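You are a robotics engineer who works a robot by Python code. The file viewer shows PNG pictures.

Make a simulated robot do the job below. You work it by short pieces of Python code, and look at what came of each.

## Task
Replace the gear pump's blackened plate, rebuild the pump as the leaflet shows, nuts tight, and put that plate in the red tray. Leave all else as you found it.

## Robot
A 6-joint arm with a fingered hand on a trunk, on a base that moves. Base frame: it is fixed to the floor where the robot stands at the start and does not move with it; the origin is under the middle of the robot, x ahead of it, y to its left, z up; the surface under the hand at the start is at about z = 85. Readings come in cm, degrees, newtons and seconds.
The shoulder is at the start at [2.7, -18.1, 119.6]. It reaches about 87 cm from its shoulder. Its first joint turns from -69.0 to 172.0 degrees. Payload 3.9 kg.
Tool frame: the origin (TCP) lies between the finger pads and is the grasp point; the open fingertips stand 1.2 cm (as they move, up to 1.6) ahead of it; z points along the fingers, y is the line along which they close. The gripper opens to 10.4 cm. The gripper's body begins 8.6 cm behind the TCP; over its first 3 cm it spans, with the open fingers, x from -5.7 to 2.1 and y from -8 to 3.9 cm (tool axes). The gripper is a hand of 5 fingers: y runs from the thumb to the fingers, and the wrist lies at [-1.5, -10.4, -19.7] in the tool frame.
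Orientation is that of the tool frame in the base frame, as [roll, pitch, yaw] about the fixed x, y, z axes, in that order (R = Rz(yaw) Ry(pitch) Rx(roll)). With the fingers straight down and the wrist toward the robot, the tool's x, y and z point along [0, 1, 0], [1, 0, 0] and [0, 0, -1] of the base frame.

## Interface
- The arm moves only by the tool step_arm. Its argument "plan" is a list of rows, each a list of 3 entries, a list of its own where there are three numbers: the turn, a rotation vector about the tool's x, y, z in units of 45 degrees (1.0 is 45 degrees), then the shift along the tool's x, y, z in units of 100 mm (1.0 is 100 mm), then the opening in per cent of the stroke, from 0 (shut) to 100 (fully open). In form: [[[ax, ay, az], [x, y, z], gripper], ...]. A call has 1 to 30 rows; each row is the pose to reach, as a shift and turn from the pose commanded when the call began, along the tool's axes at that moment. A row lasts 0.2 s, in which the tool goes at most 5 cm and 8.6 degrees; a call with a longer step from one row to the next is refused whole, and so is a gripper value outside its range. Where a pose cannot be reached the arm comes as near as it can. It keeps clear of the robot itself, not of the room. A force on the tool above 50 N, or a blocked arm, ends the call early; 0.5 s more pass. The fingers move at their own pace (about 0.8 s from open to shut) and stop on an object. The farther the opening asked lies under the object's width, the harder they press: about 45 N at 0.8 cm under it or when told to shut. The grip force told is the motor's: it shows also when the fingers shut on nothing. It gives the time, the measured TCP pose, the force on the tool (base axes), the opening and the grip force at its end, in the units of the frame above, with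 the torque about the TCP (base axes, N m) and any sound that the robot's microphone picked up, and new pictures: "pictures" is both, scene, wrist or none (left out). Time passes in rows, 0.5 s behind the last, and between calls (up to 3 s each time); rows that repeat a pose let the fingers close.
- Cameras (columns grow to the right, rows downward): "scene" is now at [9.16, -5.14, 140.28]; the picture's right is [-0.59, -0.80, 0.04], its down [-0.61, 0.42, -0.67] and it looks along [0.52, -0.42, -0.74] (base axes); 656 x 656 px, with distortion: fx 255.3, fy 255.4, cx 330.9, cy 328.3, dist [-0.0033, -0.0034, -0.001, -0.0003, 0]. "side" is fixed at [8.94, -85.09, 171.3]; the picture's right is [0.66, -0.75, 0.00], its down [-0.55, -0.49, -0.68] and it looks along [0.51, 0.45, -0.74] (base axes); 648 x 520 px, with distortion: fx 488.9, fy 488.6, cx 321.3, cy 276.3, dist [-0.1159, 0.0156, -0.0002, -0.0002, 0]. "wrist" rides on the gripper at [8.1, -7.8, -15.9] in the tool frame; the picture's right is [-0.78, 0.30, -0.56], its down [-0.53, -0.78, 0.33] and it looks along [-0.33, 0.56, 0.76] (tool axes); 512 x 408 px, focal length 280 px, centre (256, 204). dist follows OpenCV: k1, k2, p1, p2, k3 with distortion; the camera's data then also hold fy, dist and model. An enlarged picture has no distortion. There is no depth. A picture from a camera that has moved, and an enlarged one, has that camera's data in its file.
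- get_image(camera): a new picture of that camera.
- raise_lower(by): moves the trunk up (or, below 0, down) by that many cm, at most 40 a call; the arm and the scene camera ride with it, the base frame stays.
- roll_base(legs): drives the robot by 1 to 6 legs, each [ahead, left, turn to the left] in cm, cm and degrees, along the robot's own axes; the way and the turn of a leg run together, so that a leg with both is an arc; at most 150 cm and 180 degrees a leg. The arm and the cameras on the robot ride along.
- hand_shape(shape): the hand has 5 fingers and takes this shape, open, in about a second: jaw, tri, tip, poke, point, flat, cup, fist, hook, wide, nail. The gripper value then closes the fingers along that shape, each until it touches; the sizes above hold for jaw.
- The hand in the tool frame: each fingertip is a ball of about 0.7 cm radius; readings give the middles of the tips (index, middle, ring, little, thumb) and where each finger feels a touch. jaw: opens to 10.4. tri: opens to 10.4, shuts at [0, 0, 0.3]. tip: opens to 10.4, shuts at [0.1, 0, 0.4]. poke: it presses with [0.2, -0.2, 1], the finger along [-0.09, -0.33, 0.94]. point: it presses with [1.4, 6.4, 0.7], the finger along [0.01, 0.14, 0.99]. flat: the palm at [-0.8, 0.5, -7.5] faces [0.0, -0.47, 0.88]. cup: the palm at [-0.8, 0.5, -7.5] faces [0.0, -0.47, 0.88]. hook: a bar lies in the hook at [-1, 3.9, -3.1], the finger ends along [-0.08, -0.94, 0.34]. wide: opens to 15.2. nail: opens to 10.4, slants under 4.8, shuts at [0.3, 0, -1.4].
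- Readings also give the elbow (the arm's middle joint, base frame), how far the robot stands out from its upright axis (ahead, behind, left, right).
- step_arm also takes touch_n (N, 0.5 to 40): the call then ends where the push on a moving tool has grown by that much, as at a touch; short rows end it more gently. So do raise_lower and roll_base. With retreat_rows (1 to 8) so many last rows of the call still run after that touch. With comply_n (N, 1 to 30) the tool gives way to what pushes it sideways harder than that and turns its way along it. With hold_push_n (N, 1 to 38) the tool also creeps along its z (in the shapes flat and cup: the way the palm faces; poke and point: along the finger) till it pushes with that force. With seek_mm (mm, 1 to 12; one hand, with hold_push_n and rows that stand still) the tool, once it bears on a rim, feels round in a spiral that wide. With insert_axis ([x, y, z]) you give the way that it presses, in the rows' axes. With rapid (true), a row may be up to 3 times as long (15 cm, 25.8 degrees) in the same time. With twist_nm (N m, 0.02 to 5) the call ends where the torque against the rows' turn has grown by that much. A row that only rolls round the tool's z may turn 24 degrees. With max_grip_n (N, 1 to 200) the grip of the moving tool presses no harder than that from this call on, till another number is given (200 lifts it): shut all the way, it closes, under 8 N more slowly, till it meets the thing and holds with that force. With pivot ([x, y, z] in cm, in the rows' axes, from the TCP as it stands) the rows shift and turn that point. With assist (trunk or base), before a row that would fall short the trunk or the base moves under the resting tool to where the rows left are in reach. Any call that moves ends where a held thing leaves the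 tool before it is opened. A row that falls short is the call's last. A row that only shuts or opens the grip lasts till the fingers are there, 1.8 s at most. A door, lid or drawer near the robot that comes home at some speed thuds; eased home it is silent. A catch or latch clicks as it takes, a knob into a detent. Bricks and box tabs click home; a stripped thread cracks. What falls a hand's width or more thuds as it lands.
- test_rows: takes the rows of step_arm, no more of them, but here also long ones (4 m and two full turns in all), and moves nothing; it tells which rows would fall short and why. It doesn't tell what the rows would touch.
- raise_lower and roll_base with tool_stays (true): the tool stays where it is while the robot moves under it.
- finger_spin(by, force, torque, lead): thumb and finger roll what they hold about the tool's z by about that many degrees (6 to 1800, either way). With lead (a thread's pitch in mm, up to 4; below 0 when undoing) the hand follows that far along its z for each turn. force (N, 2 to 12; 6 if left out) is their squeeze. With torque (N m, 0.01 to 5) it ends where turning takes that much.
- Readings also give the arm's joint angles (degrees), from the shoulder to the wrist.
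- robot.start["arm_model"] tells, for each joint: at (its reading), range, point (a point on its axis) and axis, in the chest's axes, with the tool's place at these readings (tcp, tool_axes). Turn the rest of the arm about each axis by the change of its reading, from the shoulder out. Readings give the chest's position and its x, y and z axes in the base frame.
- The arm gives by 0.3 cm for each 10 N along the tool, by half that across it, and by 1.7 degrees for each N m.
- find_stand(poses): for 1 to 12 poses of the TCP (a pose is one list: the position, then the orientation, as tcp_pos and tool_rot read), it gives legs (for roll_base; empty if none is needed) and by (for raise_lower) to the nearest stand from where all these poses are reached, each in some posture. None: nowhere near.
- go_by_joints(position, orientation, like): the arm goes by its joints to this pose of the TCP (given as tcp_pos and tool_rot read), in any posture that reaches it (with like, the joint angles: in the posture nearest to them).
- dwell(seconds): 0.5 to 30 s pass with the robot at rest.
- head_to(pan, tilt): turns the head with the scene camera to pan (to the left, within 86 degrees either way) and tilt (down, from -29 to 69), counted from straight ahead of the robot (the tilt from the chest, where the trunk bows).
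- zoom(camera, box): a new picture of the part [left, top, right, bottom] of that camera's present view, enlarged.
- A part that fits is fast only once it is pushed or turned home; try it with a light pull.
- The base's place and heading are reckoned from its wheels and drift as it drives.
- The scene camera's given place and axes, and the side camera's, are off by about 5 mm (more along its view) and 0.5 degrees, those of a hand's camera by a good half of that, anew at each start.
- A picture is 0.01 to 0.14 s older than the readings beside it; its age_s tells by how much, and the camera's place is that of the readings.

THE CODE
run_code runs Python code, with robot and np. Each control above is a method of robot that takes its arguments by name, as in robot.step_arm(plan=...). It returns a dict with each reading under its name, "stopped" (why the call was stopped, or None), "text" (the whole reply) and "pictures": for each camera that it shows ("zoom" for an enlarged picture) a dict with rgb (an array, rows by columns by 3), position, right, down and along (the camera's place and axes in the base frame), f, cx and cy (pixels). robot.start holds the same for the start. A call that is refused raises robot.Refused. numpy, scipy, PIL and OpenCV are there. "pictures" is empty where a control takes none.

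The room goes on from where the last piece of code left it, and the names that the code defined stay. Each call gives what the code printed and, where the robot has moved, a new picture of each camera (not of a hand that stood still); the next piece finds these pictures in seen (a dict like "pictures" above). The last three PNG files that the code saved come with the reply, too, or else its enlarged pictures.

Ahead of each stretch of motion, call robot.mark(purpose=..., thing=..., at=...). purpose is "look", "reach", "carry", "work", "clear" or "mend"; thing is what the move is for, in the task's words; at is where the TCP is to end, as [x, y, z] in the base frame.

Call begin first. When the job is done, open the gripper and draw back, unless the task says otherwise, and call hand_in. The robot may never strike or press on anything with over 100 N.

Request:
begin()

```text
The code runs in /workdir/runs/start0.
t: 0.0
tcp_pos: [61.07, -4.25, 125.6]
tool_rot: [-179.9, 0.0, 89.9]
ft_force: [0.5, 0.2, -0.1]
torque: [-0.03, -0.04, 0.0]
grip_width: 10.36
grip_force: 0.1
shape: jaw
fingertips: [[0.61, 5.84, 0.35], [-1.02, 5.88, 0.43], [-2.84, 5.85, -0.04], [-4.32, 5.7, -1.89], [0.01, -5.86, 0.22]]
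joint angles: [88.5, -23.0, 0.0, 66.4, -17.0, -115.4, 10.0]
elbow: [33.33, -5.18, 119.94]
trunk travel left (down, up): [-30.2, 15.5]
robot x, y, heading: [-0.37, -0.15, -0.2]
stands out: [68.6, 28.4, 28.4, 28.4]
chest position: [-0.99, -0.15, 119.77]
chest axes: [[0.9978, 0.0001, -0.0669], [0.0, 1.0, 0.0009], [0.0669, -0.0009, 0.9978]]
head pan, tilt: [-36.5, 44.5]
at 0 s; pictures: scene, wrist, side
```

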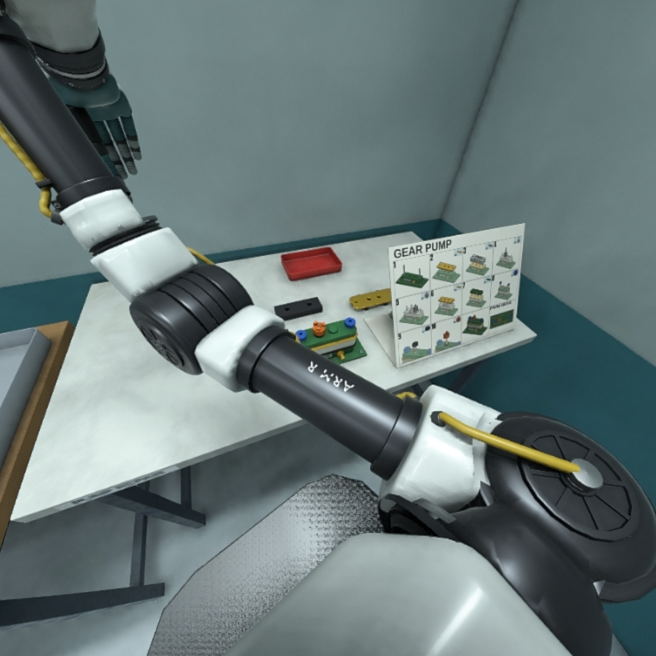

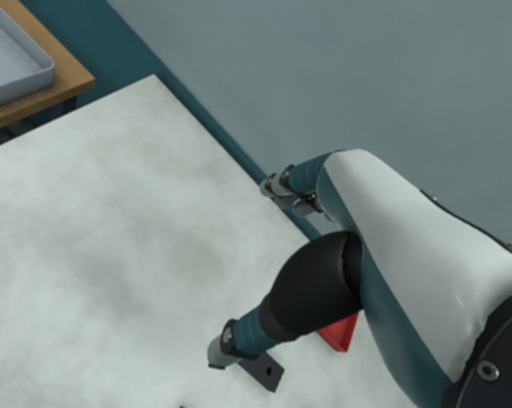

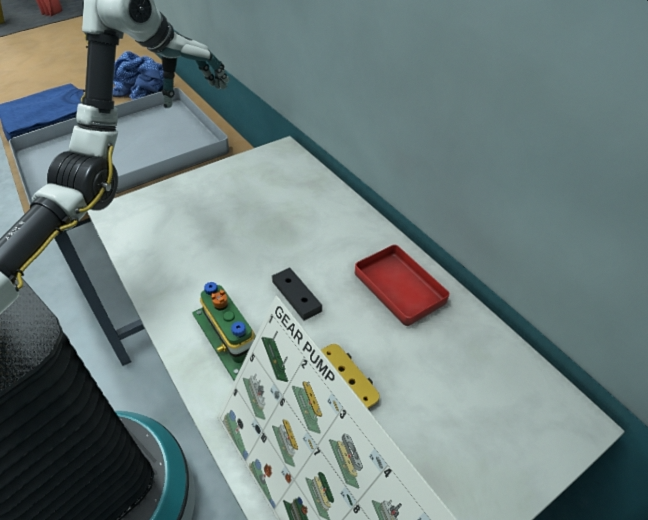

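```python
from PIL import Image
import json
print(robot.start.keys())
print(robot.start['arm_model'])
def sv(p,name):
    Image.fromarray(p['rgb']).save(name)
r=robot.zoom(camera='scene',box=[380,215,540,375]); sv(r['pictures']['zoom'],'leaf.png')
print({k:v for k,v in r['pictures']['zoom'].items() if k!='rgb'})
r=robot.zoom(camera='scene',box=[270,270,400,400]); sv(r['pictures']['zoom'],'pump_scene.png')
r=robot.zoom(camera='side',box=[170,265,290,385]); sv(r['pictures']['zoom'],'pump_side.png')
print(r['text'])
```

```text
dict_keys(['stopped', 'text', 't', 'tcp_pos', 'tool_rot', 'ft_force', 'torque', 'grip_width', 'grip_force', 'shape', 'fingertips', 'joint angles', 'elbow', 'trunk travel left (down, up)', 'robot x, y, heading', 'stands out', 'chest position', 'chest axes', 'head pan, tilt', 'pictures', 'arm_model'])
{'at': [88.52, -23.0, 0.0, 66.38, -16.96, -115.41, 9.96], 'range': [[-66.0, 170.0], [-23.0, 147.0], [0.0, 0.0], [2.0, 144.0], [-164.0, 164.0], [-115.0, 115.0], [-172.0, 172.0]], 'point': [[3.73, -11.05, 0.11], [3.73, -18.02, 0.11], [12.86, -14.14, -0.11], [34.25, -5.09, 2.36], [40.53, -2.49, 9.9], [49.38, -5.33, 29.31], [52.99, -5.33, 25.15]], 'axis': [[-0.0001, -1.0, 0.0009], [-0.0237, -0.0009, -0.9997], [0.0, 0.0, 0.0], [0.3906, -0.9205, -0.0084], [0.3905, 0.1574, 0.9071], [0.1304, -0.9848, 0.1148], [0.6556, -0.0012, -0.7551]], 'slides': [False, False, False, False, False, False, False], 'tcp': [61.17, -3.86, 10.35], 'tool_axes': [[0.0002, 1.0, -0.0014], [0.9976, -0.0001, 0.0691], [0.0691, -0.0014, -0.9976]]}
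{'position': array([  9.16,  -5.14, 140.28]), 'right': array([-0.5941, -0.8035,  0.0391]), 'down': array([-0.6099,  0.4182, -0.6732]), 'along': array([ 0.5245, -0.4237, -0.7385]), 'f': 1039.3, 'cx': -200.0, 'cy': 463.4, 'age_s': 0.052}
4.26 times; it has an f, cx and cy of its own
at 0 s; pictures: leaf.png, pump_scene.png, pump_side.png
```

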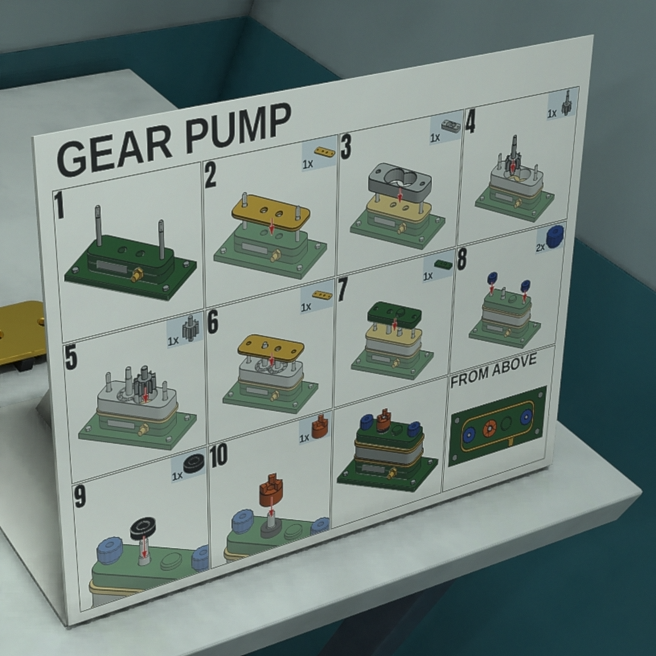

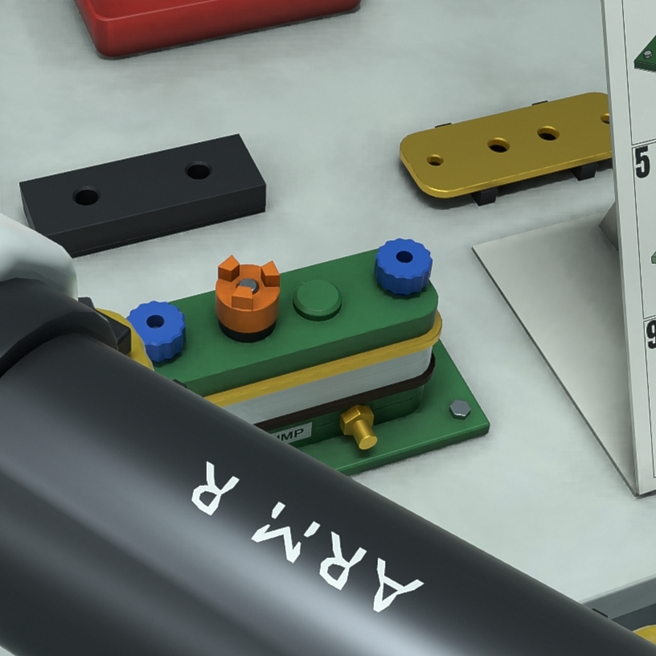

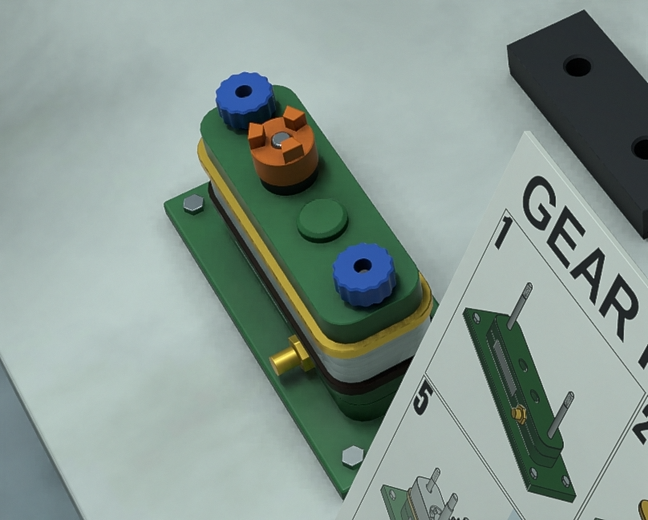

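```python
r=robot.zoom(camera='scene',box=[390,245,465,320]); sv(r['pictures']['zoom'],'l1.png'); print(r['text'])
r=robot.zoom(camera='scene',box=[455,235,530,310]); sv(r['pictures']['zoom'],'l2.png')
r=robot.zoom(camera='scene',box=[392,290,467,365]); sv(r['pictures']['zoom'],'l3.png')
```

```text
8.72 times; it has an f, cx and cy of its own
at 0 s; pictures: l1.png, l2.png, l3.png
```

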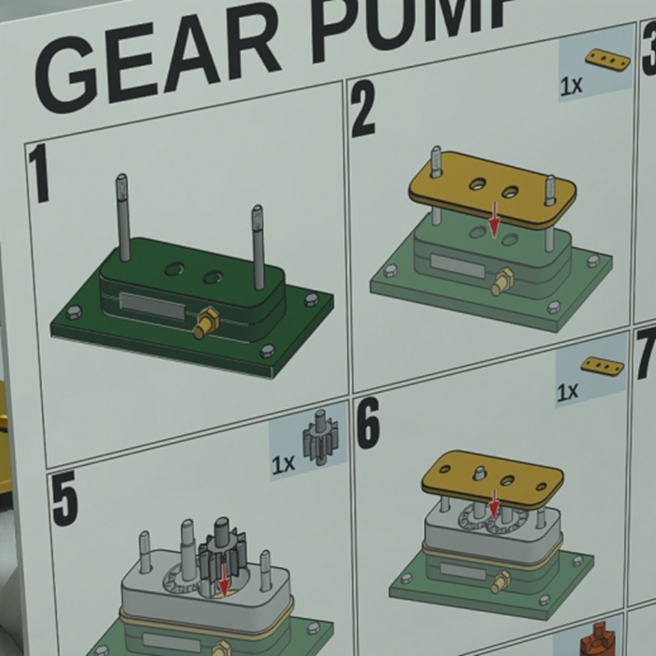

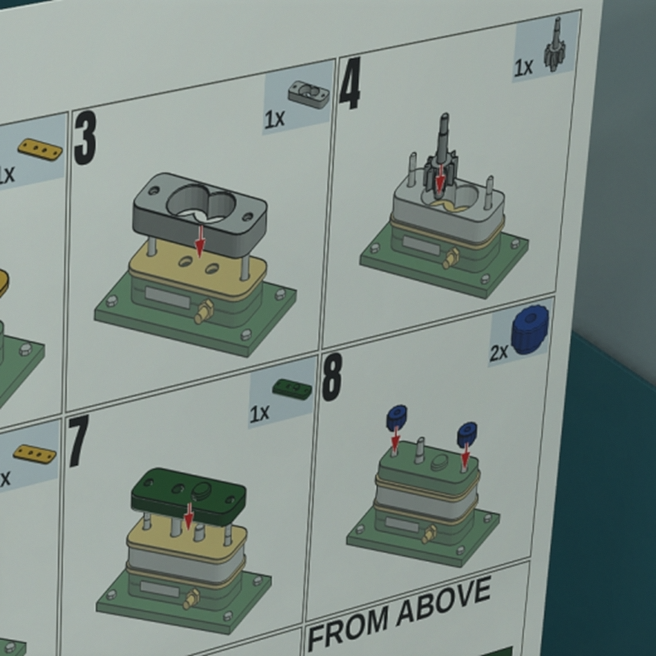

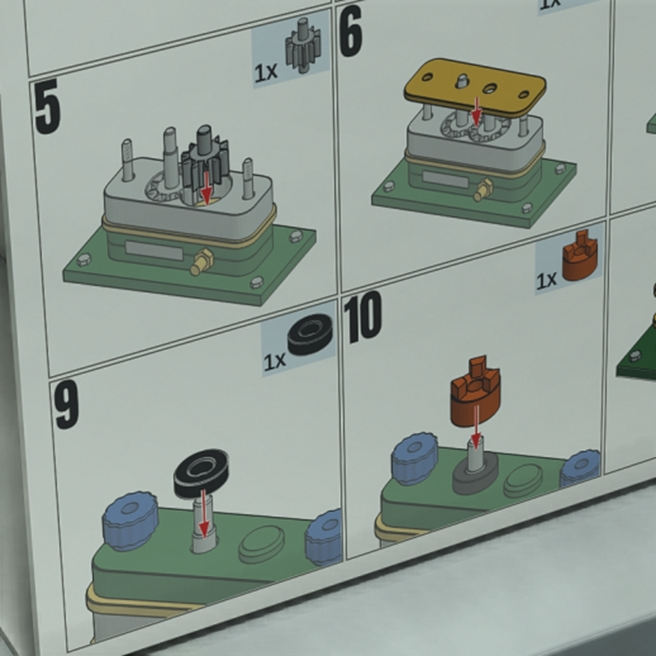

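```python
r=robot.zoom(camera='scene',box=[450,275,525,350]); sv(r['pictures']['zoom'],'l4.png')
r=robot.zoom(camera='side',box=[220,320,345,420]); sv(r['pictures']['zoom'],'l5.png')
r=robot.zoom(camera='side',box=[260,400,410,520]); sv(r['pictures']['zoom'],'l6.png')
```

```text
at 0 s; pictures: l4.png, l5.png, l6.png
```

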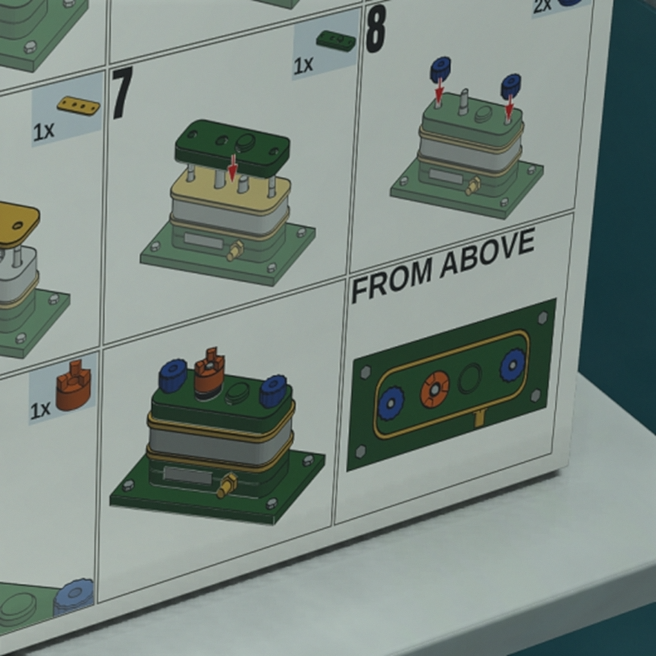

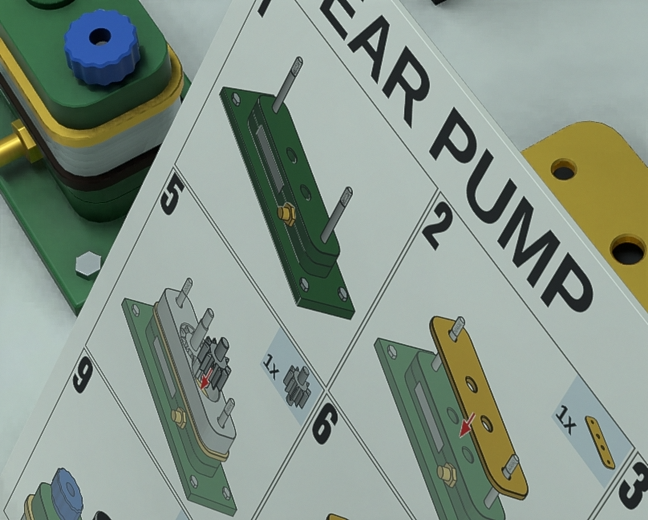

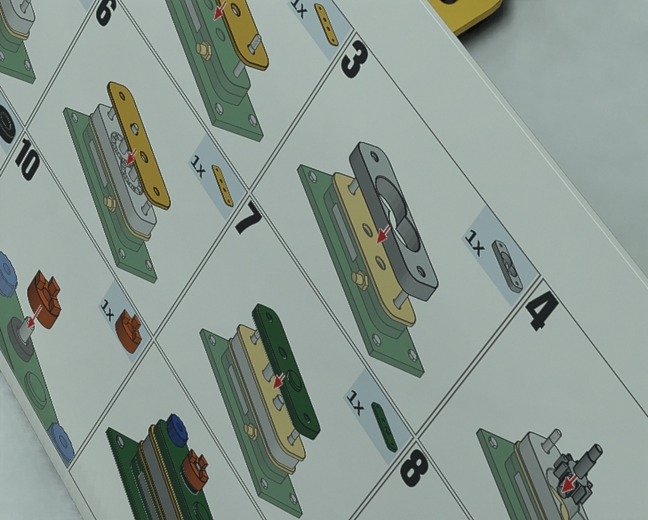

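```python
import cv2
from scipy.spatial.transform import Rotation as Rot
from scipy.optimize import least_squares
np.set_printoptions(precision=2,suppress=True,linewidth=150)
P={}
def Z(cam,box,name):
    r=robot.zoom(camera=cam,box=[float(b) for b in box]); p=r['pictures']['zoom']; P[name]=p; sv(p,name+'.png'); return p
def ray(p,u,v):
    if p.get('dist') is not None:
        K=np.array([[p['f'],0,p['cx']],[0,p.get('fy',p['f']),p['cy']],[0,0,1.]])
        x,y=cv2.undistortPoints(np.array([[[u,v]]],float),K,np.array(p['dist'],float))[0,0]
    else:
        x,y=(u-p['cx'])/p['f'],(v-p['cy'])/p['f']
    d=np.array(p['along'])+x*np.array(p['right'])+y*np.array(p['down'])
    return np.array(p['position'],float),d/np.linalg.norm(d)
def onz(p,u,v,z):
    o,d=ray(p,u,v); return o+d*(z-o[2])/d[2]
def proj(p,X):
    X=np.atleast_2d(np.array(X,float))-np.array(p['position'])
    c=np.stack([X@np.array(p['right']),X@np.array(p['down']),X@np.array(p['along'])],1)
    if p.get('dist') is not None:
        K=np.array([[p['f'],0,p['cx']],[0,p.get('fy',p['f']),p['cy']],[0,0,1.]])
        return cv2.projectPoints(c,np.zeros(3),np.zeros(3),K,np.array(p['dist'],float))[0][:,0]
    return np.stack([p['cx']+p['f']*c[:,0]/c[:,2],p['cy']+p['f']*c[:,1]/c[:,2]],1)
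def tri(*obs):
    A=np.zeros((3,3));b=np.zeros(3);rs=[ray(*o) for o in obs]
    for o,d in rs:
        M=np.eye(3)-np.outer(d,d);A+=M;b+=M@o
    X=np.linalg.solve(A,b)
    return X,[round(float(np.linalg.norm(np.cross(X-o,d))),2) for o,d in rs]
print({k:(v if k!='rgb' else None) for k,v in robot.start['pictures']['scene'].items()})
Z('scene',[290,305,370,385],'s1'); Z('side',[180,270,280,350],'d1'); Z('side',[255,230,455,390],'d2')
```

```text
{'position': array([  9.16,  -5.14, 140.28]), 'right': array([-0.59, -0.8 ,  0.04]), 'down': array([-0.61,  0.42, -0.67]), 'along': array([ 0.52, -0.42, -0.74]), 'f': 255.3, 'cx': 330.9, 'cy': 328.3, 'fy': 255.4, 'dist': array([-0., -0., -0., -0.,  0.]), 'model': 'radial', 'age_s': 0.052, 'rgb': None}
at 0 s; pictures: s1.png, d1.png, d2.png
```

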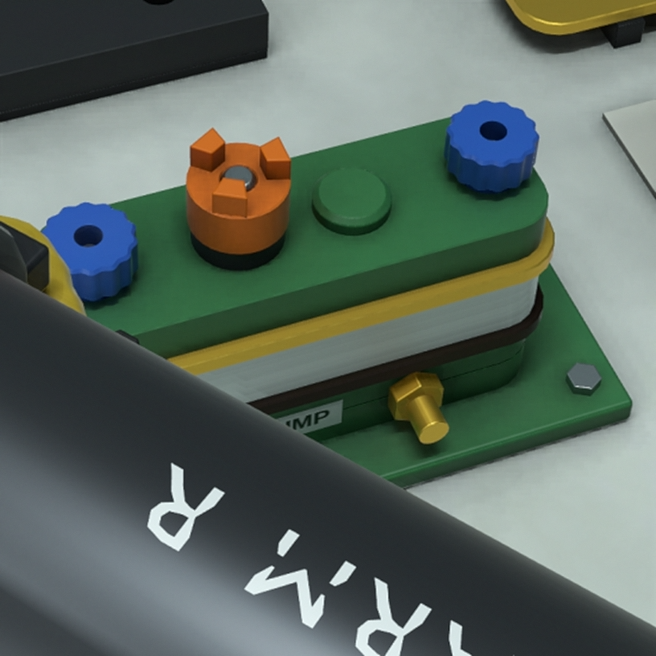

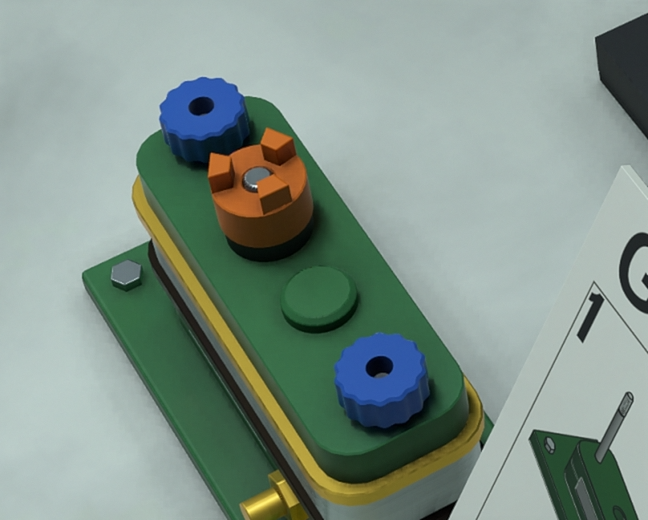

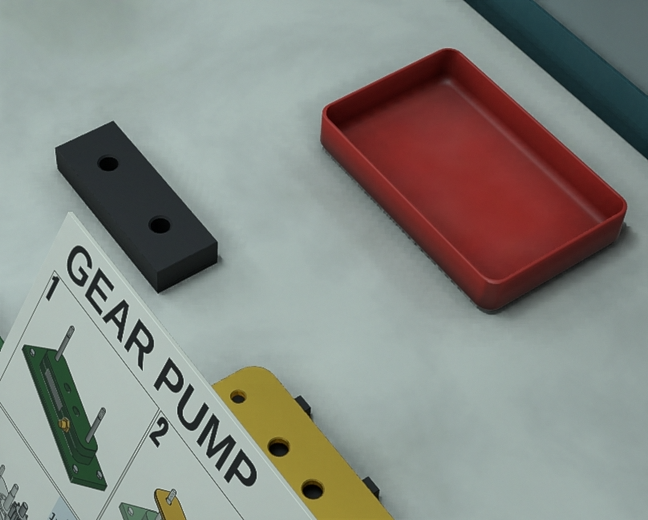

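```python
Z('scene',[265,235,405,375],'s2'); Z('scene',[340,270,400,330],'s3'); Z('side',[305,335,400,415],'d3')
```

```text
at 0 s; pictures: s2.png, s3.png, d3.png
```

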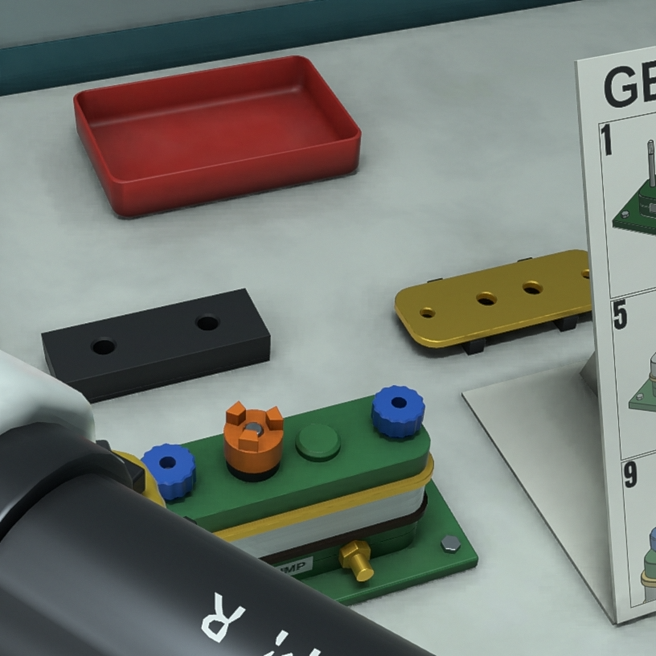

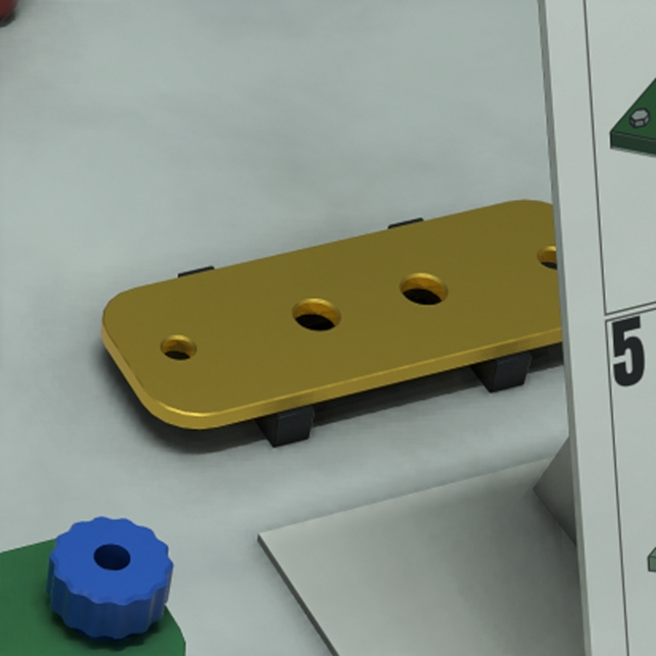

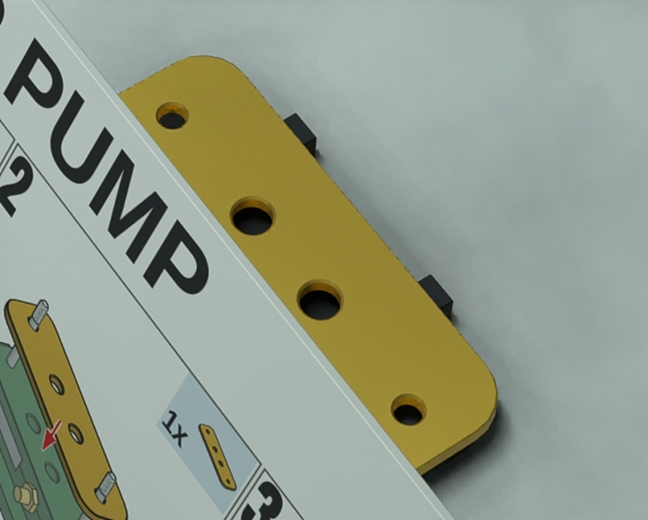

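```python
pairs={
'nutL':(('s1',88,236),('d1',201.5,105.5)),
'nutR':(('s1',493,130.5),('d1',379,367)),
'shaft':(('s1',238,177),('d1',257,178)),
'boss':(('s1',352.5,196),('d1',319,294)),
'holdL':(('s2',104,346.5),('d2',108,163.5)),
'holdR':(('s2',207,323),('d2',160,225)),
'hold_c1':(('s2',41,333),('d2',114,121)),
'hold_c2':(('s2',247,289),('d2',217,242)),
'hold_c3':(('s2',270,335),('d2',157,273)),
'hold_c3b':(('s2',270,359),('d2',159,293)),
'p1':(('s3',178.5,347),('d3',172,115)),
'p2':(('s3',317,313.5),('d3',252.5,215.5)),
'p3':(('s3',424,288.5),('d3',320,299.5)),
'p4':(('s3',554,257),('d3',408.5,409.5)),
'trayNL':(('s2',116,183),('d2',322,110)),
'trayFL':(('s2',75,94),('d2',449,48)),
'trayFR':(('s2',303,56),('d2',627,207)),
'trayNR':(('s2',361,134),('d2',490,283)),
'leafTL':(('s2',577,60),('d2',71,212)),
}
T={}
for k,(a,b) in pairs.items():
    X,e=tri((P[a[0]],a[1],a[2]),(P[b[0]],b[1],b[2])); T[k]=X; print(k,X,e)
for a,b in [('nutL','nutR'),('shaft','boss'),('nutL','shaft'),('boss','nutR'),('holdL','holdR'),('p1','p4'),('p2','p3'),('p1','p2'),('p3','p4')]:
    d=T[b]-T[a]; print(a,b,d,np.linalg.norm(d[:2]),np.degrees(np.arctan2(d[1],d[0])))
```

```text
nutL [ 43.42 -23.88  95.89] [0.16, 0.16]
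nutR [ 40.2  -35.96  95.84] [0.16, 0.16]
shaft [ 42.25 -28.19  96.72] [0.14, 0.14]
boss [ 41.35 -31.66  94.61] [0.18, 0.18]
holdL [ 60.38 -29.27  87.57] [0.14, 0.14]
holdR [ 58.68 -35.95  87.48] [0.15, 0.15]
hold_c1 [ 63.77 -26.6   87.51] [0.14, 0.14]
hold_c2 [ 60.05 -40.01  87.53] [0.23, 0.23]
hold_c3 [ 55.43 -38.69  87.49] [0.16, 0.16]
hold_c3b [ 55.47 -38.75  85.27] [0.16, 0.16]
p1 [ 51.83 -49.09  86.94] [0.2, 0.2]
p2 [ 50.67 -53.43  86.94] [0.2, 0.2]
p3 [ 49.76 -56.88  86.91] [0.21, 0.21]
p4 [ 48.63 -61.21  86.89] [0.21, 0.21]
trayNL [ 73.91 -38.09  88.57] [0.23, 0.23]
trayFL [ 85.46 -41.23  88.7 ] [0.15, 0.15]
trayFR [ 80.68 -59.81  88.56] [0.21, 0.21]
trayNR [ 68.75 -56.56  88.8 ] [0.16, 0.16]
leafTL [ 41.94 -46.2  111.51] [0.24, 0.24]
nutL nutR [ -3.22 -12.09  -0.05] 12.506416130390827 -104.89994339560832
shaft boss [-0.9  -3.47 -2.11] 3.5876383557939677 -104.50810143094522
nutL shaft [-1.17 -4.31  0.83] 4.465944723484768 -105.15275209848966
boss nutR [-1.15 -4.3   1.24] 4.452963042379101 -104.96209309816311
holdL holdR [-1.7  -6.68 -0.09] 6.895393507509478 -104.27820771987408
p1 p4 [ -3.2  -12.12  -0.06] 12.53592010749953 -104.78062911600107
p2 p3 [-0.91 -3.46 -0.04] 3.5740823409687956 -104.73342273511508
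p1 p2 [-1.16 -4.34  0.  ] 4.491560457820306 -104.93892008016401
p3 p4 [-1.13 -4.32 -0.02] 4.4703056809610064 -104.65932791165282
at 0 s; pictures: none, as the robot has not moved
```

```python
S0=robot.start['pictures']['scene']; D0=robot.start['pictures']['side']
lf=Z('scene',[380,215,540,375],'leaf')
for nm,(u,v) in {'BL':(68,625),'BR':(552,468),'tabNR':(642,492),'tabFR':(130,68)}.items(): print(nm,onz(lf,u,v,85.2))
print('TR',onz(lf,594,35,111.5))
print('foot',onz(P['s2'],462,394,85.4))
for nm,(u,v) in {'tabNL':(10,519),'tabFL':(92,284)}.items(): print(nm,onz(S0,u,v,85.2))
for nm,(u,v) in {'tabNL':(88,210),'tabFL':(290,136),'tabFR':(623,431)}.items(): print(nm,onz(D0,u,v,85.2))
ang=np.radians(-104.85); U=np.array([np.cos(ang),np.sin(ang),0]); N=np.array([-np.sin(ang),np.cos(ang),0]); EZ=np.array([0,0,1.])
print(U,N)
# per-camera centre of pump
Cs=(onz(P['s1'],88,236,95.87)+onz(P['s1'],493,130.5,95.87))/2
Cd=(onz(P['d1'],201.5,105.5,95.87)+onz(P['d1'],379,367,95.87))/2
print(Cs,Cd)
def rrect(C,L,W,r,z,U_=None,N_=None):
    U_=U if U_ is None else U_; N_=N if N_ is None else N_
    pts=[]
    for (su,sn,a0) in [(1,1,0),(-1,1,90),(-1,-1,180),(1,-1,270)]:
        for a in np.radians(np.linspace(a0,a0+90,10)):
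            pts.append(np.array([C[0],C[1],z])+U_*(su*(L/2-r)+r*np.cos(a))+N_*(sn*(W/2-r)+r*np.sin(a)))
    return np.array(pts+[pts[0]])
def circ(C,r,z=None):
    C=np.array(C,float)
    if z is not None: C=np.array([C[0],C[1],z])
    a=np.linspace(0,2*np.pi,49); return C+np.stack([r*np.cos(a),r*np.sin(a),0*a],1)
def overlay(p,curves,name,scale=1.5,col=None):
    im=cv2.resize(p['rgb'],None,fx=scale,fy=scale,interpolation=cv2.INTER_CUBIC).copy()
    cols=[(255,0,0),(0,255,255),(255,0,255),(255,255,255),(0,255,0),(255,255,0)]
    for i,c in enumerate(curves):
        q=(proj(p,c)+0.5)*scale-0.5
        cv2.polylines(im,[np.round(q*16).astype(np.int32)],False,col or cols[i%6],1,cv2.LINE_AA,4)
    Image.fromarray(im).save(name)
# new plate outline in d3 / s3
def loc(p,u,v,z,C): 
    d=onz(p,u,v,z)-C; return np.array([d@U,d@N])
Cp_s=(onz(P['s3'],317,313.5,86.92)+onz(P['s3'],424,288.5,86.92))/2
Cp_d=(onz(P['d3'],252.5,215.5,86.92)+onz(P['d3'],320,299.5,86.92))/2
for uv in [(300,249),(400,366),(120,360),(159,347),(197,347),(292,313.5),(341,313.5)]: print('s3',uv,loc(P['s3'],*uv,86.92,Cp_s))
for uv in [(350,201),(150,72),(450,448),(155,115),(189,115),(230,215.5),(275,215.5)]: print('d3',uv,loc(P['d3'],*uv,86.92,Cp_d))
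```

```text
BL [ 27.44 -42.55  85.2 ]
BR [ 16.26 -82.62  85.2 ]
tabNR [ 11.16 -85.87  85.2 ]
tabFR [  75.72 -103.35   85.2 ]
TR [ 30.66 -85.91 111.5 ]
foot [ 45.52 -47.06  85.4 ]
tabNL [43.81 34.22 85.2 ]
tabFL [108.59  16.54  85.2 ]
tabNL [43.57 33.72 85.2 ]
tabFL [108.47  16.87  85.2 ]
tabFR [  76.5 -103.5   85.2]
[-0.26 -0.97  0.  ] [ 0.97 -0.26  0.  ]
[ 41.62 -29.9   95.87] [ 41.98 -29.83  95.87]
s3 (300, 249) [-0.9   2.81]
s3 (400, 366) [-0.55 -2.81]
s3 (120, 360) [-8.09  0.08]
s3 (159, 347) [-6.79  0.21]
s3 (197, 347) [-5.75 -0.15]
s3 (292, 313.5) [-2.47  0.26]
s3 (341, 313.5) [-1.1  -0.21]
d3 (350, 201) [-0.53  2.86]
d3 (150, 72) [-8.07  0.34]
d3 (450, 448) [7.97 0.27]
d3 (155, 115) [-6.6  -0.46]
d3 (189, 115) [-5.99  0.46]
d3 (230, 215.5) [-2.19 -0.59]
d3 (275, 215.5) [-1.4   0.59]
at 0 s; pictures: leaf.png
```

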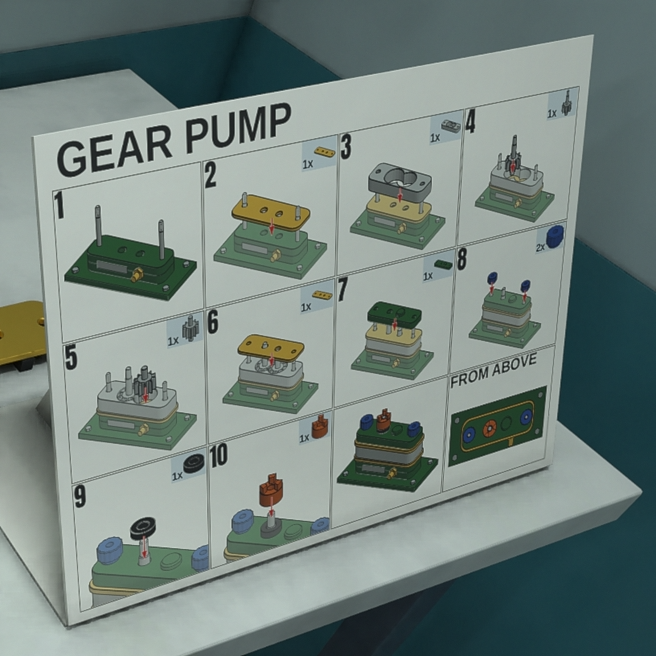

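```python
Z('side',[185,275,275,385],'d4')
def zat(p,u,v,C,n):
    o,d=ray(p,u,v); t=(n-(o-C)@N)/(d@N); X=o+t*d; return np.array([(X-C)@U,X[2]])
p=P['s1']
print('cover top edge',loc(p,400,276,94.15,Cs), loc(p,380,133,94.15,Cs))
for nm,uv,n in [('cover top',(400,266),-2.5),('cover bot',(400,297),-2.5),('plate top',(400,305),-2.85),('plate bot',(400,315),-2.85),('blk top',(350,376),-2.85),('blk bot',(350,388),-2.85)]:
    print(nm,zat(p,*uv,Cs,n))
def stack(C):
    return [rrect(C,15.4,5.0,1.3,94.15),rrect(C,16.1,5.7,1.65,92.55),rrect(C,16.1,5.7,1.65,92.05),rrect(C,16.1,5.7,1.65,89.55),rrect(C,16.1,5.7,1.65,89.05),
      circ(C+U*6.25,1.4,95.87),circ(C-U*6.25,1.4,95.87),circ(C+U*6.25,1.4,94.15),circ(C-U*1.8,1.5,96.7),circ(C-U*1.8,1.5,95.0),circ(C-U*1.8,1.4,94.15)]
overlay(P['s1'],stack(Cs),'o1.png'); overlay(P['d4'],stack(Cd),'o2.png',2)
```

```text
cover top edge [ 2.11 -2.99] [3.75 2.5 ]
cover top [ 2.33 93.97]
cover bot [ 2.43 92.51]
plate top [ 2.27 92.6 ]
plate bot [ 2.3  92.12]
blk top [ 0.82 89.81]
blk bot [ 0.85 89.2 ]
at 0 s; pictures: d4.png, o1.png, o2.png
```

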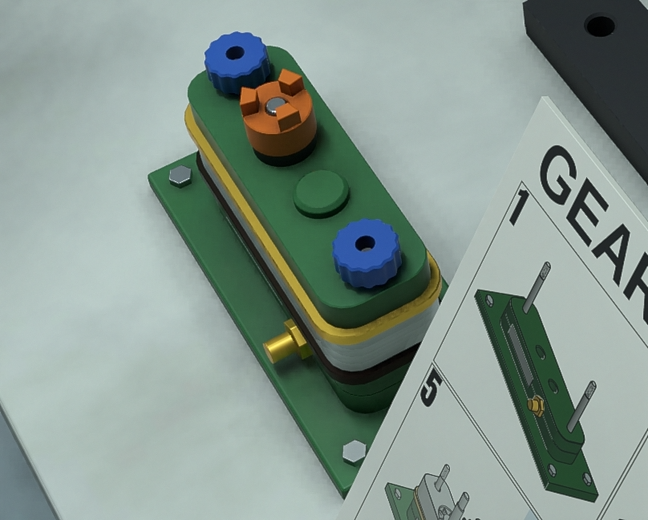

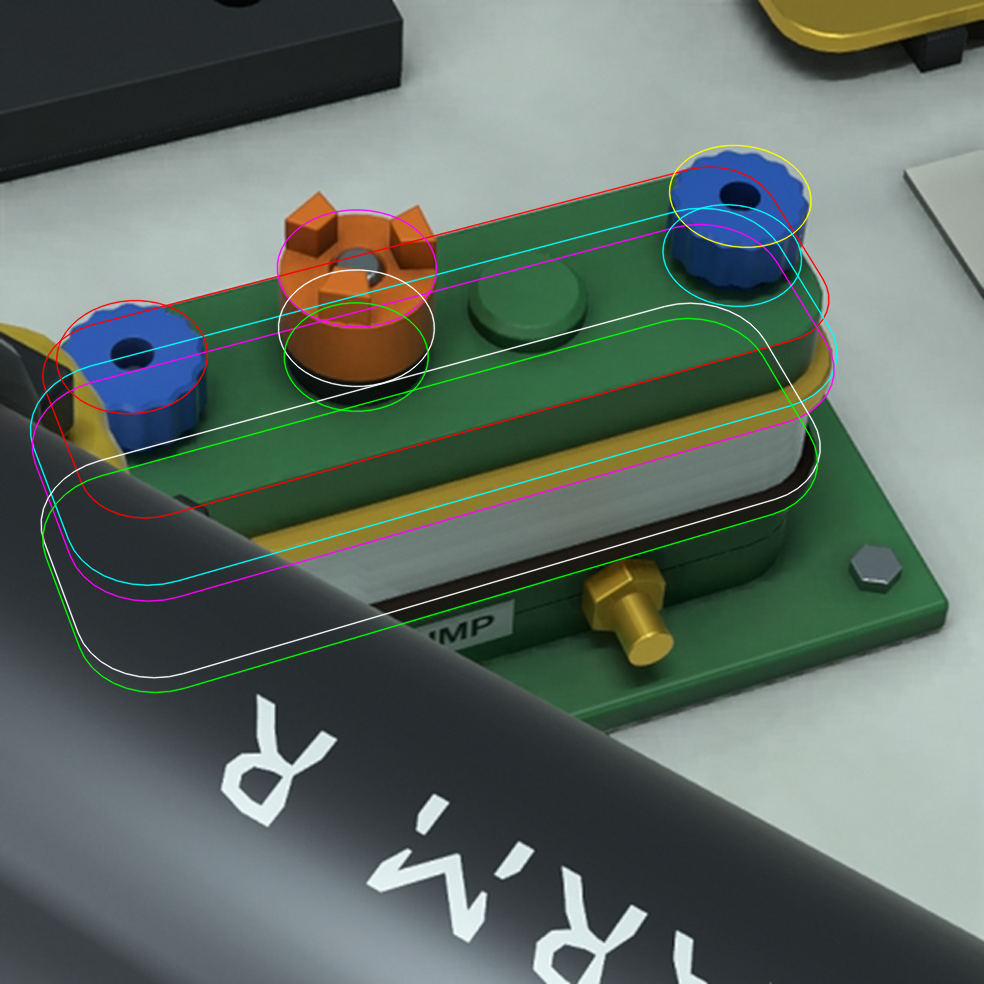

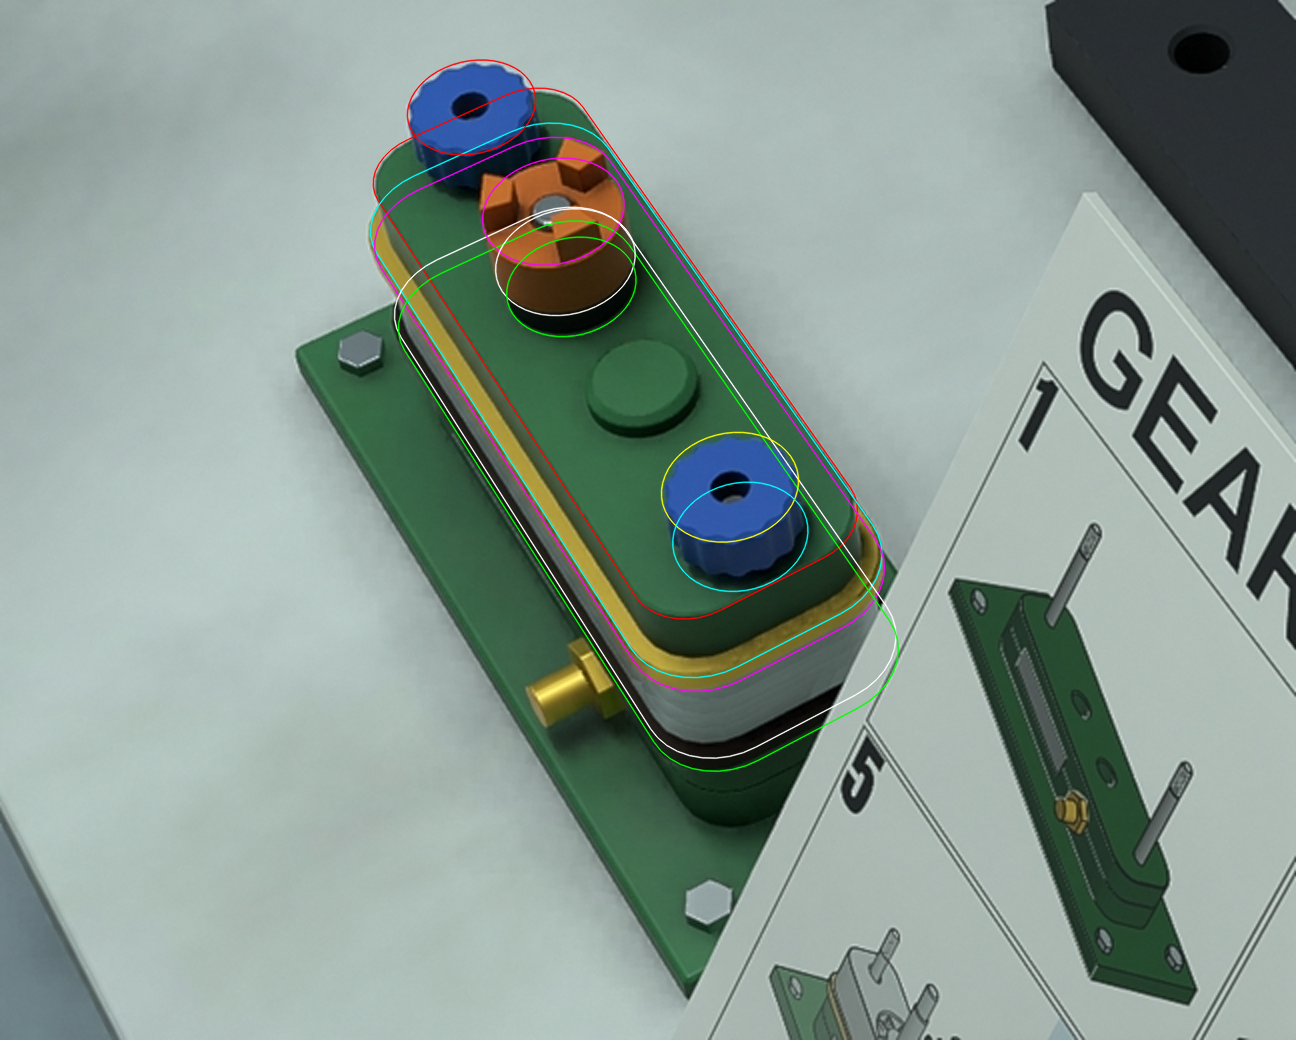

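```python
AM=robot.start['arm_model']
q0=np.array(AM['at']); AP=np.array(AM['point']); AA=np.array(AM['axis']); RNG=np.array(AM['range'])
tcp0=np.array(AM['tcp']); Rt0=np.array(AM['tool_axes']).T
def chest(st): return np.array(st['chest position']),np.array(st['chest axes']).T
def fk(q,ch):
    R=np.eye(3);t=np.zeros(3);pts=[]
    for i in range(7):
        pts.append(R@AP[i]+t)
        if i==2: continue
        Ri=Rot.from_rotvec(AA[i]/np.linalg.norm(AA[i])*np.radians(q[i]-q0[i])).as_matrix()
        t=R@(AP[i]-Ri@AP[i])+t; R=R@Ri
    cp,cR=ch
    return cR@(R@tcp0+t)+cp, cR@R@Rt0, np.array([cR@p+cp for p in pts])
def RPY(r): return Rot.from_euler('xyz',r,degrees=True).as_matrix()
def toRPY(R): return Rot.from_matrix(R).as_euler('xyz',degrees=True)
idx=[0,1,3,4,5,6]
def ik(p,R,ch,qi):
    def f(x):
        q=np.zeros(7);q[idx]=x; a,b,_=fk(q,ch)
        return np.r_[a-p,20*Rot.from_matrix(b@R.T).as_rotvec()]
    lo,hi=RNG[idx,0]-0.5,RNG[idx,1]+0.5
    s=least_squares(f,np.clip(np.array(qi)[idx],lo+1e-3,hi-1e-3),bounds=(lo,hi))
    q=np.zeros(7);q[idx]=s.x; return q,np.linalg.norm(s.fun)
ch0=chest(robot.start)
print(fk(q0,ch0))
def Rdown(yaw): return RPY([180,0,yaw])
YAW=75.15
C=np.array([41.8,-29.9,0])
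for dz in [0,8,15]:
  ch=(ch0[0]+[0,0,dz],ch0[1])
  print('trunk',dz)
  for nm,p in [('pump',C+[0,0,93]),('pump hi',C+[0,0,104]),('nutR',C+6.25*U+[0,0,95]),('blk',C+[0,0,89.5]),('hold',np.array([59.5,-32.6,92])),('left',np.array([48,-8,86])),('left2',np.array([62,-12,86])),('left3',np.array([52,5,86])),('tray',np.array([77,-49,87])),('newp',np.array([50.2,-55.1,87]))]:
    q,e=ik(p,Rdown(YAW),ch,q0); _,_,pts=fk(q,ch); print(nm,q,round(e,2),'elbow',pts[3],'wr',pts[5])
```

```text
(array([ 60.74,  -4.01, 126.  ]), array([[ 0.,  1.,  0.],
       [ 1., -0., -0.],
       [-0.,  0., -1.]]), array([[  2.74, -11.2 , 119.62],
       [  2.74, -18.17, 119.61],
       [ 11.83, -14.29, 118.79],
       [ 33.34,  -5.24, 119.83],
       [ 40.11,  -2.64, 126.93],
       [ 50.24,  -5.5 , 145.71],
       [ 53.57,  -5.5 , 141.31]]))
trunk 0
pump [  13.05   19.43    0.    135.4     8.98 -108.48   23.52] 0.0 elbow [ 10.74 -29.17  89.31] wr [ 31.31 -28.67 112.73]
pump hi [  24.76   42.83    0.    142.44   39.56 -115.5    45.75] 1.58 elbow [ 14.23 -40.66  98.04] wr [ 30.22 -30.69 123.23]
nutR [ -5.66  70.89   0.   138.43  37.83 -80.72  61.03] 0.79 elbow [  3.91 -49.43 108.44] wr [ 30.48 -33.85 114.77]
blk [   8.08   17.92    0.    132.89    6.55 -101.32   22.61] 0.0 elbow [  8.11 -28.35  88.45] wr [ 31.31 -28.67 109.23]
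hold [ 38.65  11.83   0.    92.68   2.95 -91.55  12.27] 0.0 elbow [ 23.73 -24.95  94.77] wr [ 49.01 -31.37 111.73]
left [ 20.92 -23.5    0.   108.47 -22.01 -92.26   6.13] 5.15 elbow [14.56 -4.97 91.51] wr [ 40.47 -13.8  105.76]
left2 [ 37.67 -18.72   0.    78.7  -28.26 -77.92  17.61] 0.0 elbow [22.72 -7.55 95.29] wr [ 51.51 -10.77 105.73]
left3 [ 35.36 -23.5    0.    83.92 -10.93 -90.95  16.32] 11.62 elbow [21.19 -4.97 95.35] wr [ 50.38  -8.53 105.09]
tray [ 74.3   18.78   0.    12.36   7.26 -37.41  -3.27] 5.75 elbow [ 33.28 -28.82 112.02] wr [ 59.51 -44.41 105.75]
newp [ 16.78  53.51   0.    88.58  44.3  -66.26  14.63] 0.0 elbow [ 10.09 -44.77 101.12] wr [ 39.71 -53.87 106.73]
trunk 8
pump [  2.93  15.79   0.   128.65   3.82 -92.21  21.52] 0.0 elbow [  5.28 -27.17  95.74] wr [ 31.31 -28.67 112.73]
pump hi [  17.97   20.47    0.    136.93   11.18 -114.61   24.25] 0.0 elbow [ 13.26 -29.74  98.31] wr [ 31.31 -28.67 123.73]
nutR [ -9.17  49.9    0.   132.03  23.86 -78.76  45.97] 0.0 elbow [  0.89 -43.48 106.18] wr [ 29.71 -34.71 114.73]
blk [ -0.13  14.14   0.   124.63   2.04 -85.25  20.81] 0.0 elbow [  3.56 -26.25  95.4 ] wr [ 31.31 -28.67 109.23]
hold [ 32.22  10.87   0.    86.96   1.93 -79.48  13.03] 0.0 elbow [ 20.86 -24.41 100.48] wr [ 49.01 -31.37 111.73]
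left [ 13.06 -23.5    0.   100.7  -23.68 -75.8    9.13] 4.01 elbow [10.61 -4.97 98.16] wr [ 39.7  -12.2  105.44]
left2 [ 33.52 -16.82   0.    69.98 -28.24 -65.92  22.31] 0.0 elbow [ 21.07  -8.59 101.62] wr [ 51.51 -10.77 105.73]
left3 [ 28.96 -23.5    0.    76.17 -13.72 -75.21  16.81] 10.42 elbow [ 18.38  -4.97 101.44] wr [ 49.1   -6.99 104.45]
tray [ 67.15  17.98   0.    12.44   8.42 -29.18  -2.39] 7.56 elbow [ 32.22 -28.38 116.21] wr [ 57.66 -43.58 106.54]
newp [ 16.32  45.42   0.    79.45  39.08 -58.44   8.58] 0.0 elbow [ 10.72 -41.73 105.6 ] wr [ 39.71 -53.87 106.73]
trunk 15
pump [ -2.41  12.58   0.   120.03   0.52 -78.44  20.26] 0.0 elbow [  2.25 -25.37 102.19] wr [ 31.31 -28.67 112.73]
pump hi [   7.44   17.69    0.    132.48    6.22 -100.3    22.48] 0.0 elbow [  7.76 -28.22 103.35] wr [ 31.31 -28.67 123.73]
nutR [ -9.59  35.1    0.   123.27  14.75 -73.17  34.34] 0.0 elbow [ -0.59 -37.2  107.59] wr [ 29.71 -34.71 114.73]
blk [ -3.95  11.15   0.   114.85  -0.8  -71.76  19.89] 0.0 elbow [  1.36 -24.57 102.05] wr [ 31.31 -28.67 109.23]
hold [ 28.96   9.74   0.    78.59   0.75 -67.9   13.5 ] 0.0 elbow [ 19.34 -23.76 106.39] wr [ 49.01 -31.37 111.73]
left [  8.79 -23.5    0.    90.29 -28.85 -60.77  15.21] 2.44 elbow [  8.39  -4.97 104.66] wr [ 38.77  -9.99 105.33]
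left2 [ 32.68 -14.83   0.    57.86 -29.61 -54.07  28.42] 0.0 elbow [ 20.84  -9.7  108.08] wr [ 51.51 -10.77 105.73]
left3 [ 26.08 -23.5    0.    64.51 -19.47 -59.3   21.38] 8.84 elbow [ 17.04  -4.97 107.69] wr [ 47.71  -4.77 104.03]
tray [ 61.39  17.16   0.    12.41   9.32 -22.4   -1.76] 9.86 elbow [ 31.05 -27.93 120.23] wr [ 55.53 -42.74 107.85]
newp [ 18.83  38.74   0.    67.46  36.47 -50.25   1.24] 0.0 elbow [ 12.34 -38.87 110.48] wr [ 39.71 -53.87 106.73]
at 0 s; pictures: none, as the robot has not moved
```

```python
ST=robot.start
def cur(): return np.array(ST['tcp_pos'],float),RPY(ST['tool_rot'])
def row(p,R,g,base=None):
    p0,R0=base or cur()
    return [list(map(float,Rot.from_matrix(R0.T@R).as_rotvec(degrees=True)/45)),list(map(float,R0.T@(np.array(p)-p0)/10)),float(g)]
for nm,p,R in [('tray',[75.8,-48.6,86.5],Rdown(YAW)),('pump',C+[0,0,93],Rdown(YAW)),('pumphi',C+[0,0,104],Rdown(YAW)),('left',[52,-12,86],Rdown(YAW))]:
    print(nm,robot.test_rows(plan=[row(p,R,100)])['text'])
def pose(p,R): return list(map(float,p))+list(map(float,toRPY(R)))
print(robot.find_stand(poses=[pose([75.8,-48.6,86.5],Rdown(YAW))])['text'])
print(robot.find_stand(poses=[pose([75.8,-48.6,86.5],Rdown(YAW)),pose([75.8,-48.6,92],Rdown(YAW)),pose(C+[0,0,90],Rdown(YAW)),pose(C+[0,0,103],Rdown(YAW))])['text'])
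Z('side',[30,0,250,230],'arm1'); Z('scene',[0,0,200,260],'arm2'); Z('side',[0,200,260,520],'arm3')
```

```text
tray would fall short: row 1 (row 1: the arm is stretched; short by 10.3 cm and 2.0 degrees; the last pose is in reach with the trunk moved by -20.0 cm; with assist the robot looks for a place from which the rows are in reach)
fingertips at the last pose, as now bent (base frame): [[81.5, -49.2, 86.6], [81.2, -50.9, 86.5], [80.8, -52.5, 86.9], [80.2, -53.9, 88.8], [70.1, -46.8, 86.6]]
pump would fall short: row 1 (row 1: joint 2, 5 at its end (1 is at the shoulder); short by 45.5 cm and 14.0 degrees; another posture of the arm reaches the last pose; with assist the robot looks for a place from which the rows are in reach)
fingertips at the last pose, as now bent (base frame): [[47.5, -30.6, 93.0], [47.1, -32.2, 92.9], [46.7, -33.9, 93.3], [46.1, -35.3, 95.2], [36.0, -28.2, 93.0]]
pumphi would fall short: row 1 (row 1: joint 2, 5 at its end (1 is at the shoulder); short by 38.4 cm and 15.0 degrees; another posture of the arm reaches the last pose; with assist the robot looks for a place from which the rows are in reach)
fingertips at the last pose, as now bent (base frame): [[47.4, -30.6, 104.0], [47.1, -32.2, 103.9], [46.7, -33.9, 104.3], [46.1, -35.3, 106.2], [36.0, -28.2, 104.0]]
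left would fall short: row 1 (row 1: joint 2, 5 at its end (1 is at the shoulder); short by 39.8 cm and 14.0 degrees; no clear posture reaches the last pose from here; it does with the base 0.0 cm ahead and 10.0 to the left; it does with the tool turned by [8.0, 29.0, 0.0] degrees about the base axes; with assist the robot looks for a place from which the rows are in reach)
fingertips at the last pose, as now bent (base frame): [[57.7, -12.7, 86.0], [57.3, -14.3, 85.9], [56.9, -16.0, 86.3], [56.3, -17.4, 88.2], [46.2, -10.3, 86.0]]
legs: [[15.0, -7.5, 0.0]]
by: -10.0
legs: [[7.5, 0.0, 0.0]]
by: -30.0
at 0 s; pictures: scene, wrist, side, arm1.png, arm2.png, arm3.png
```

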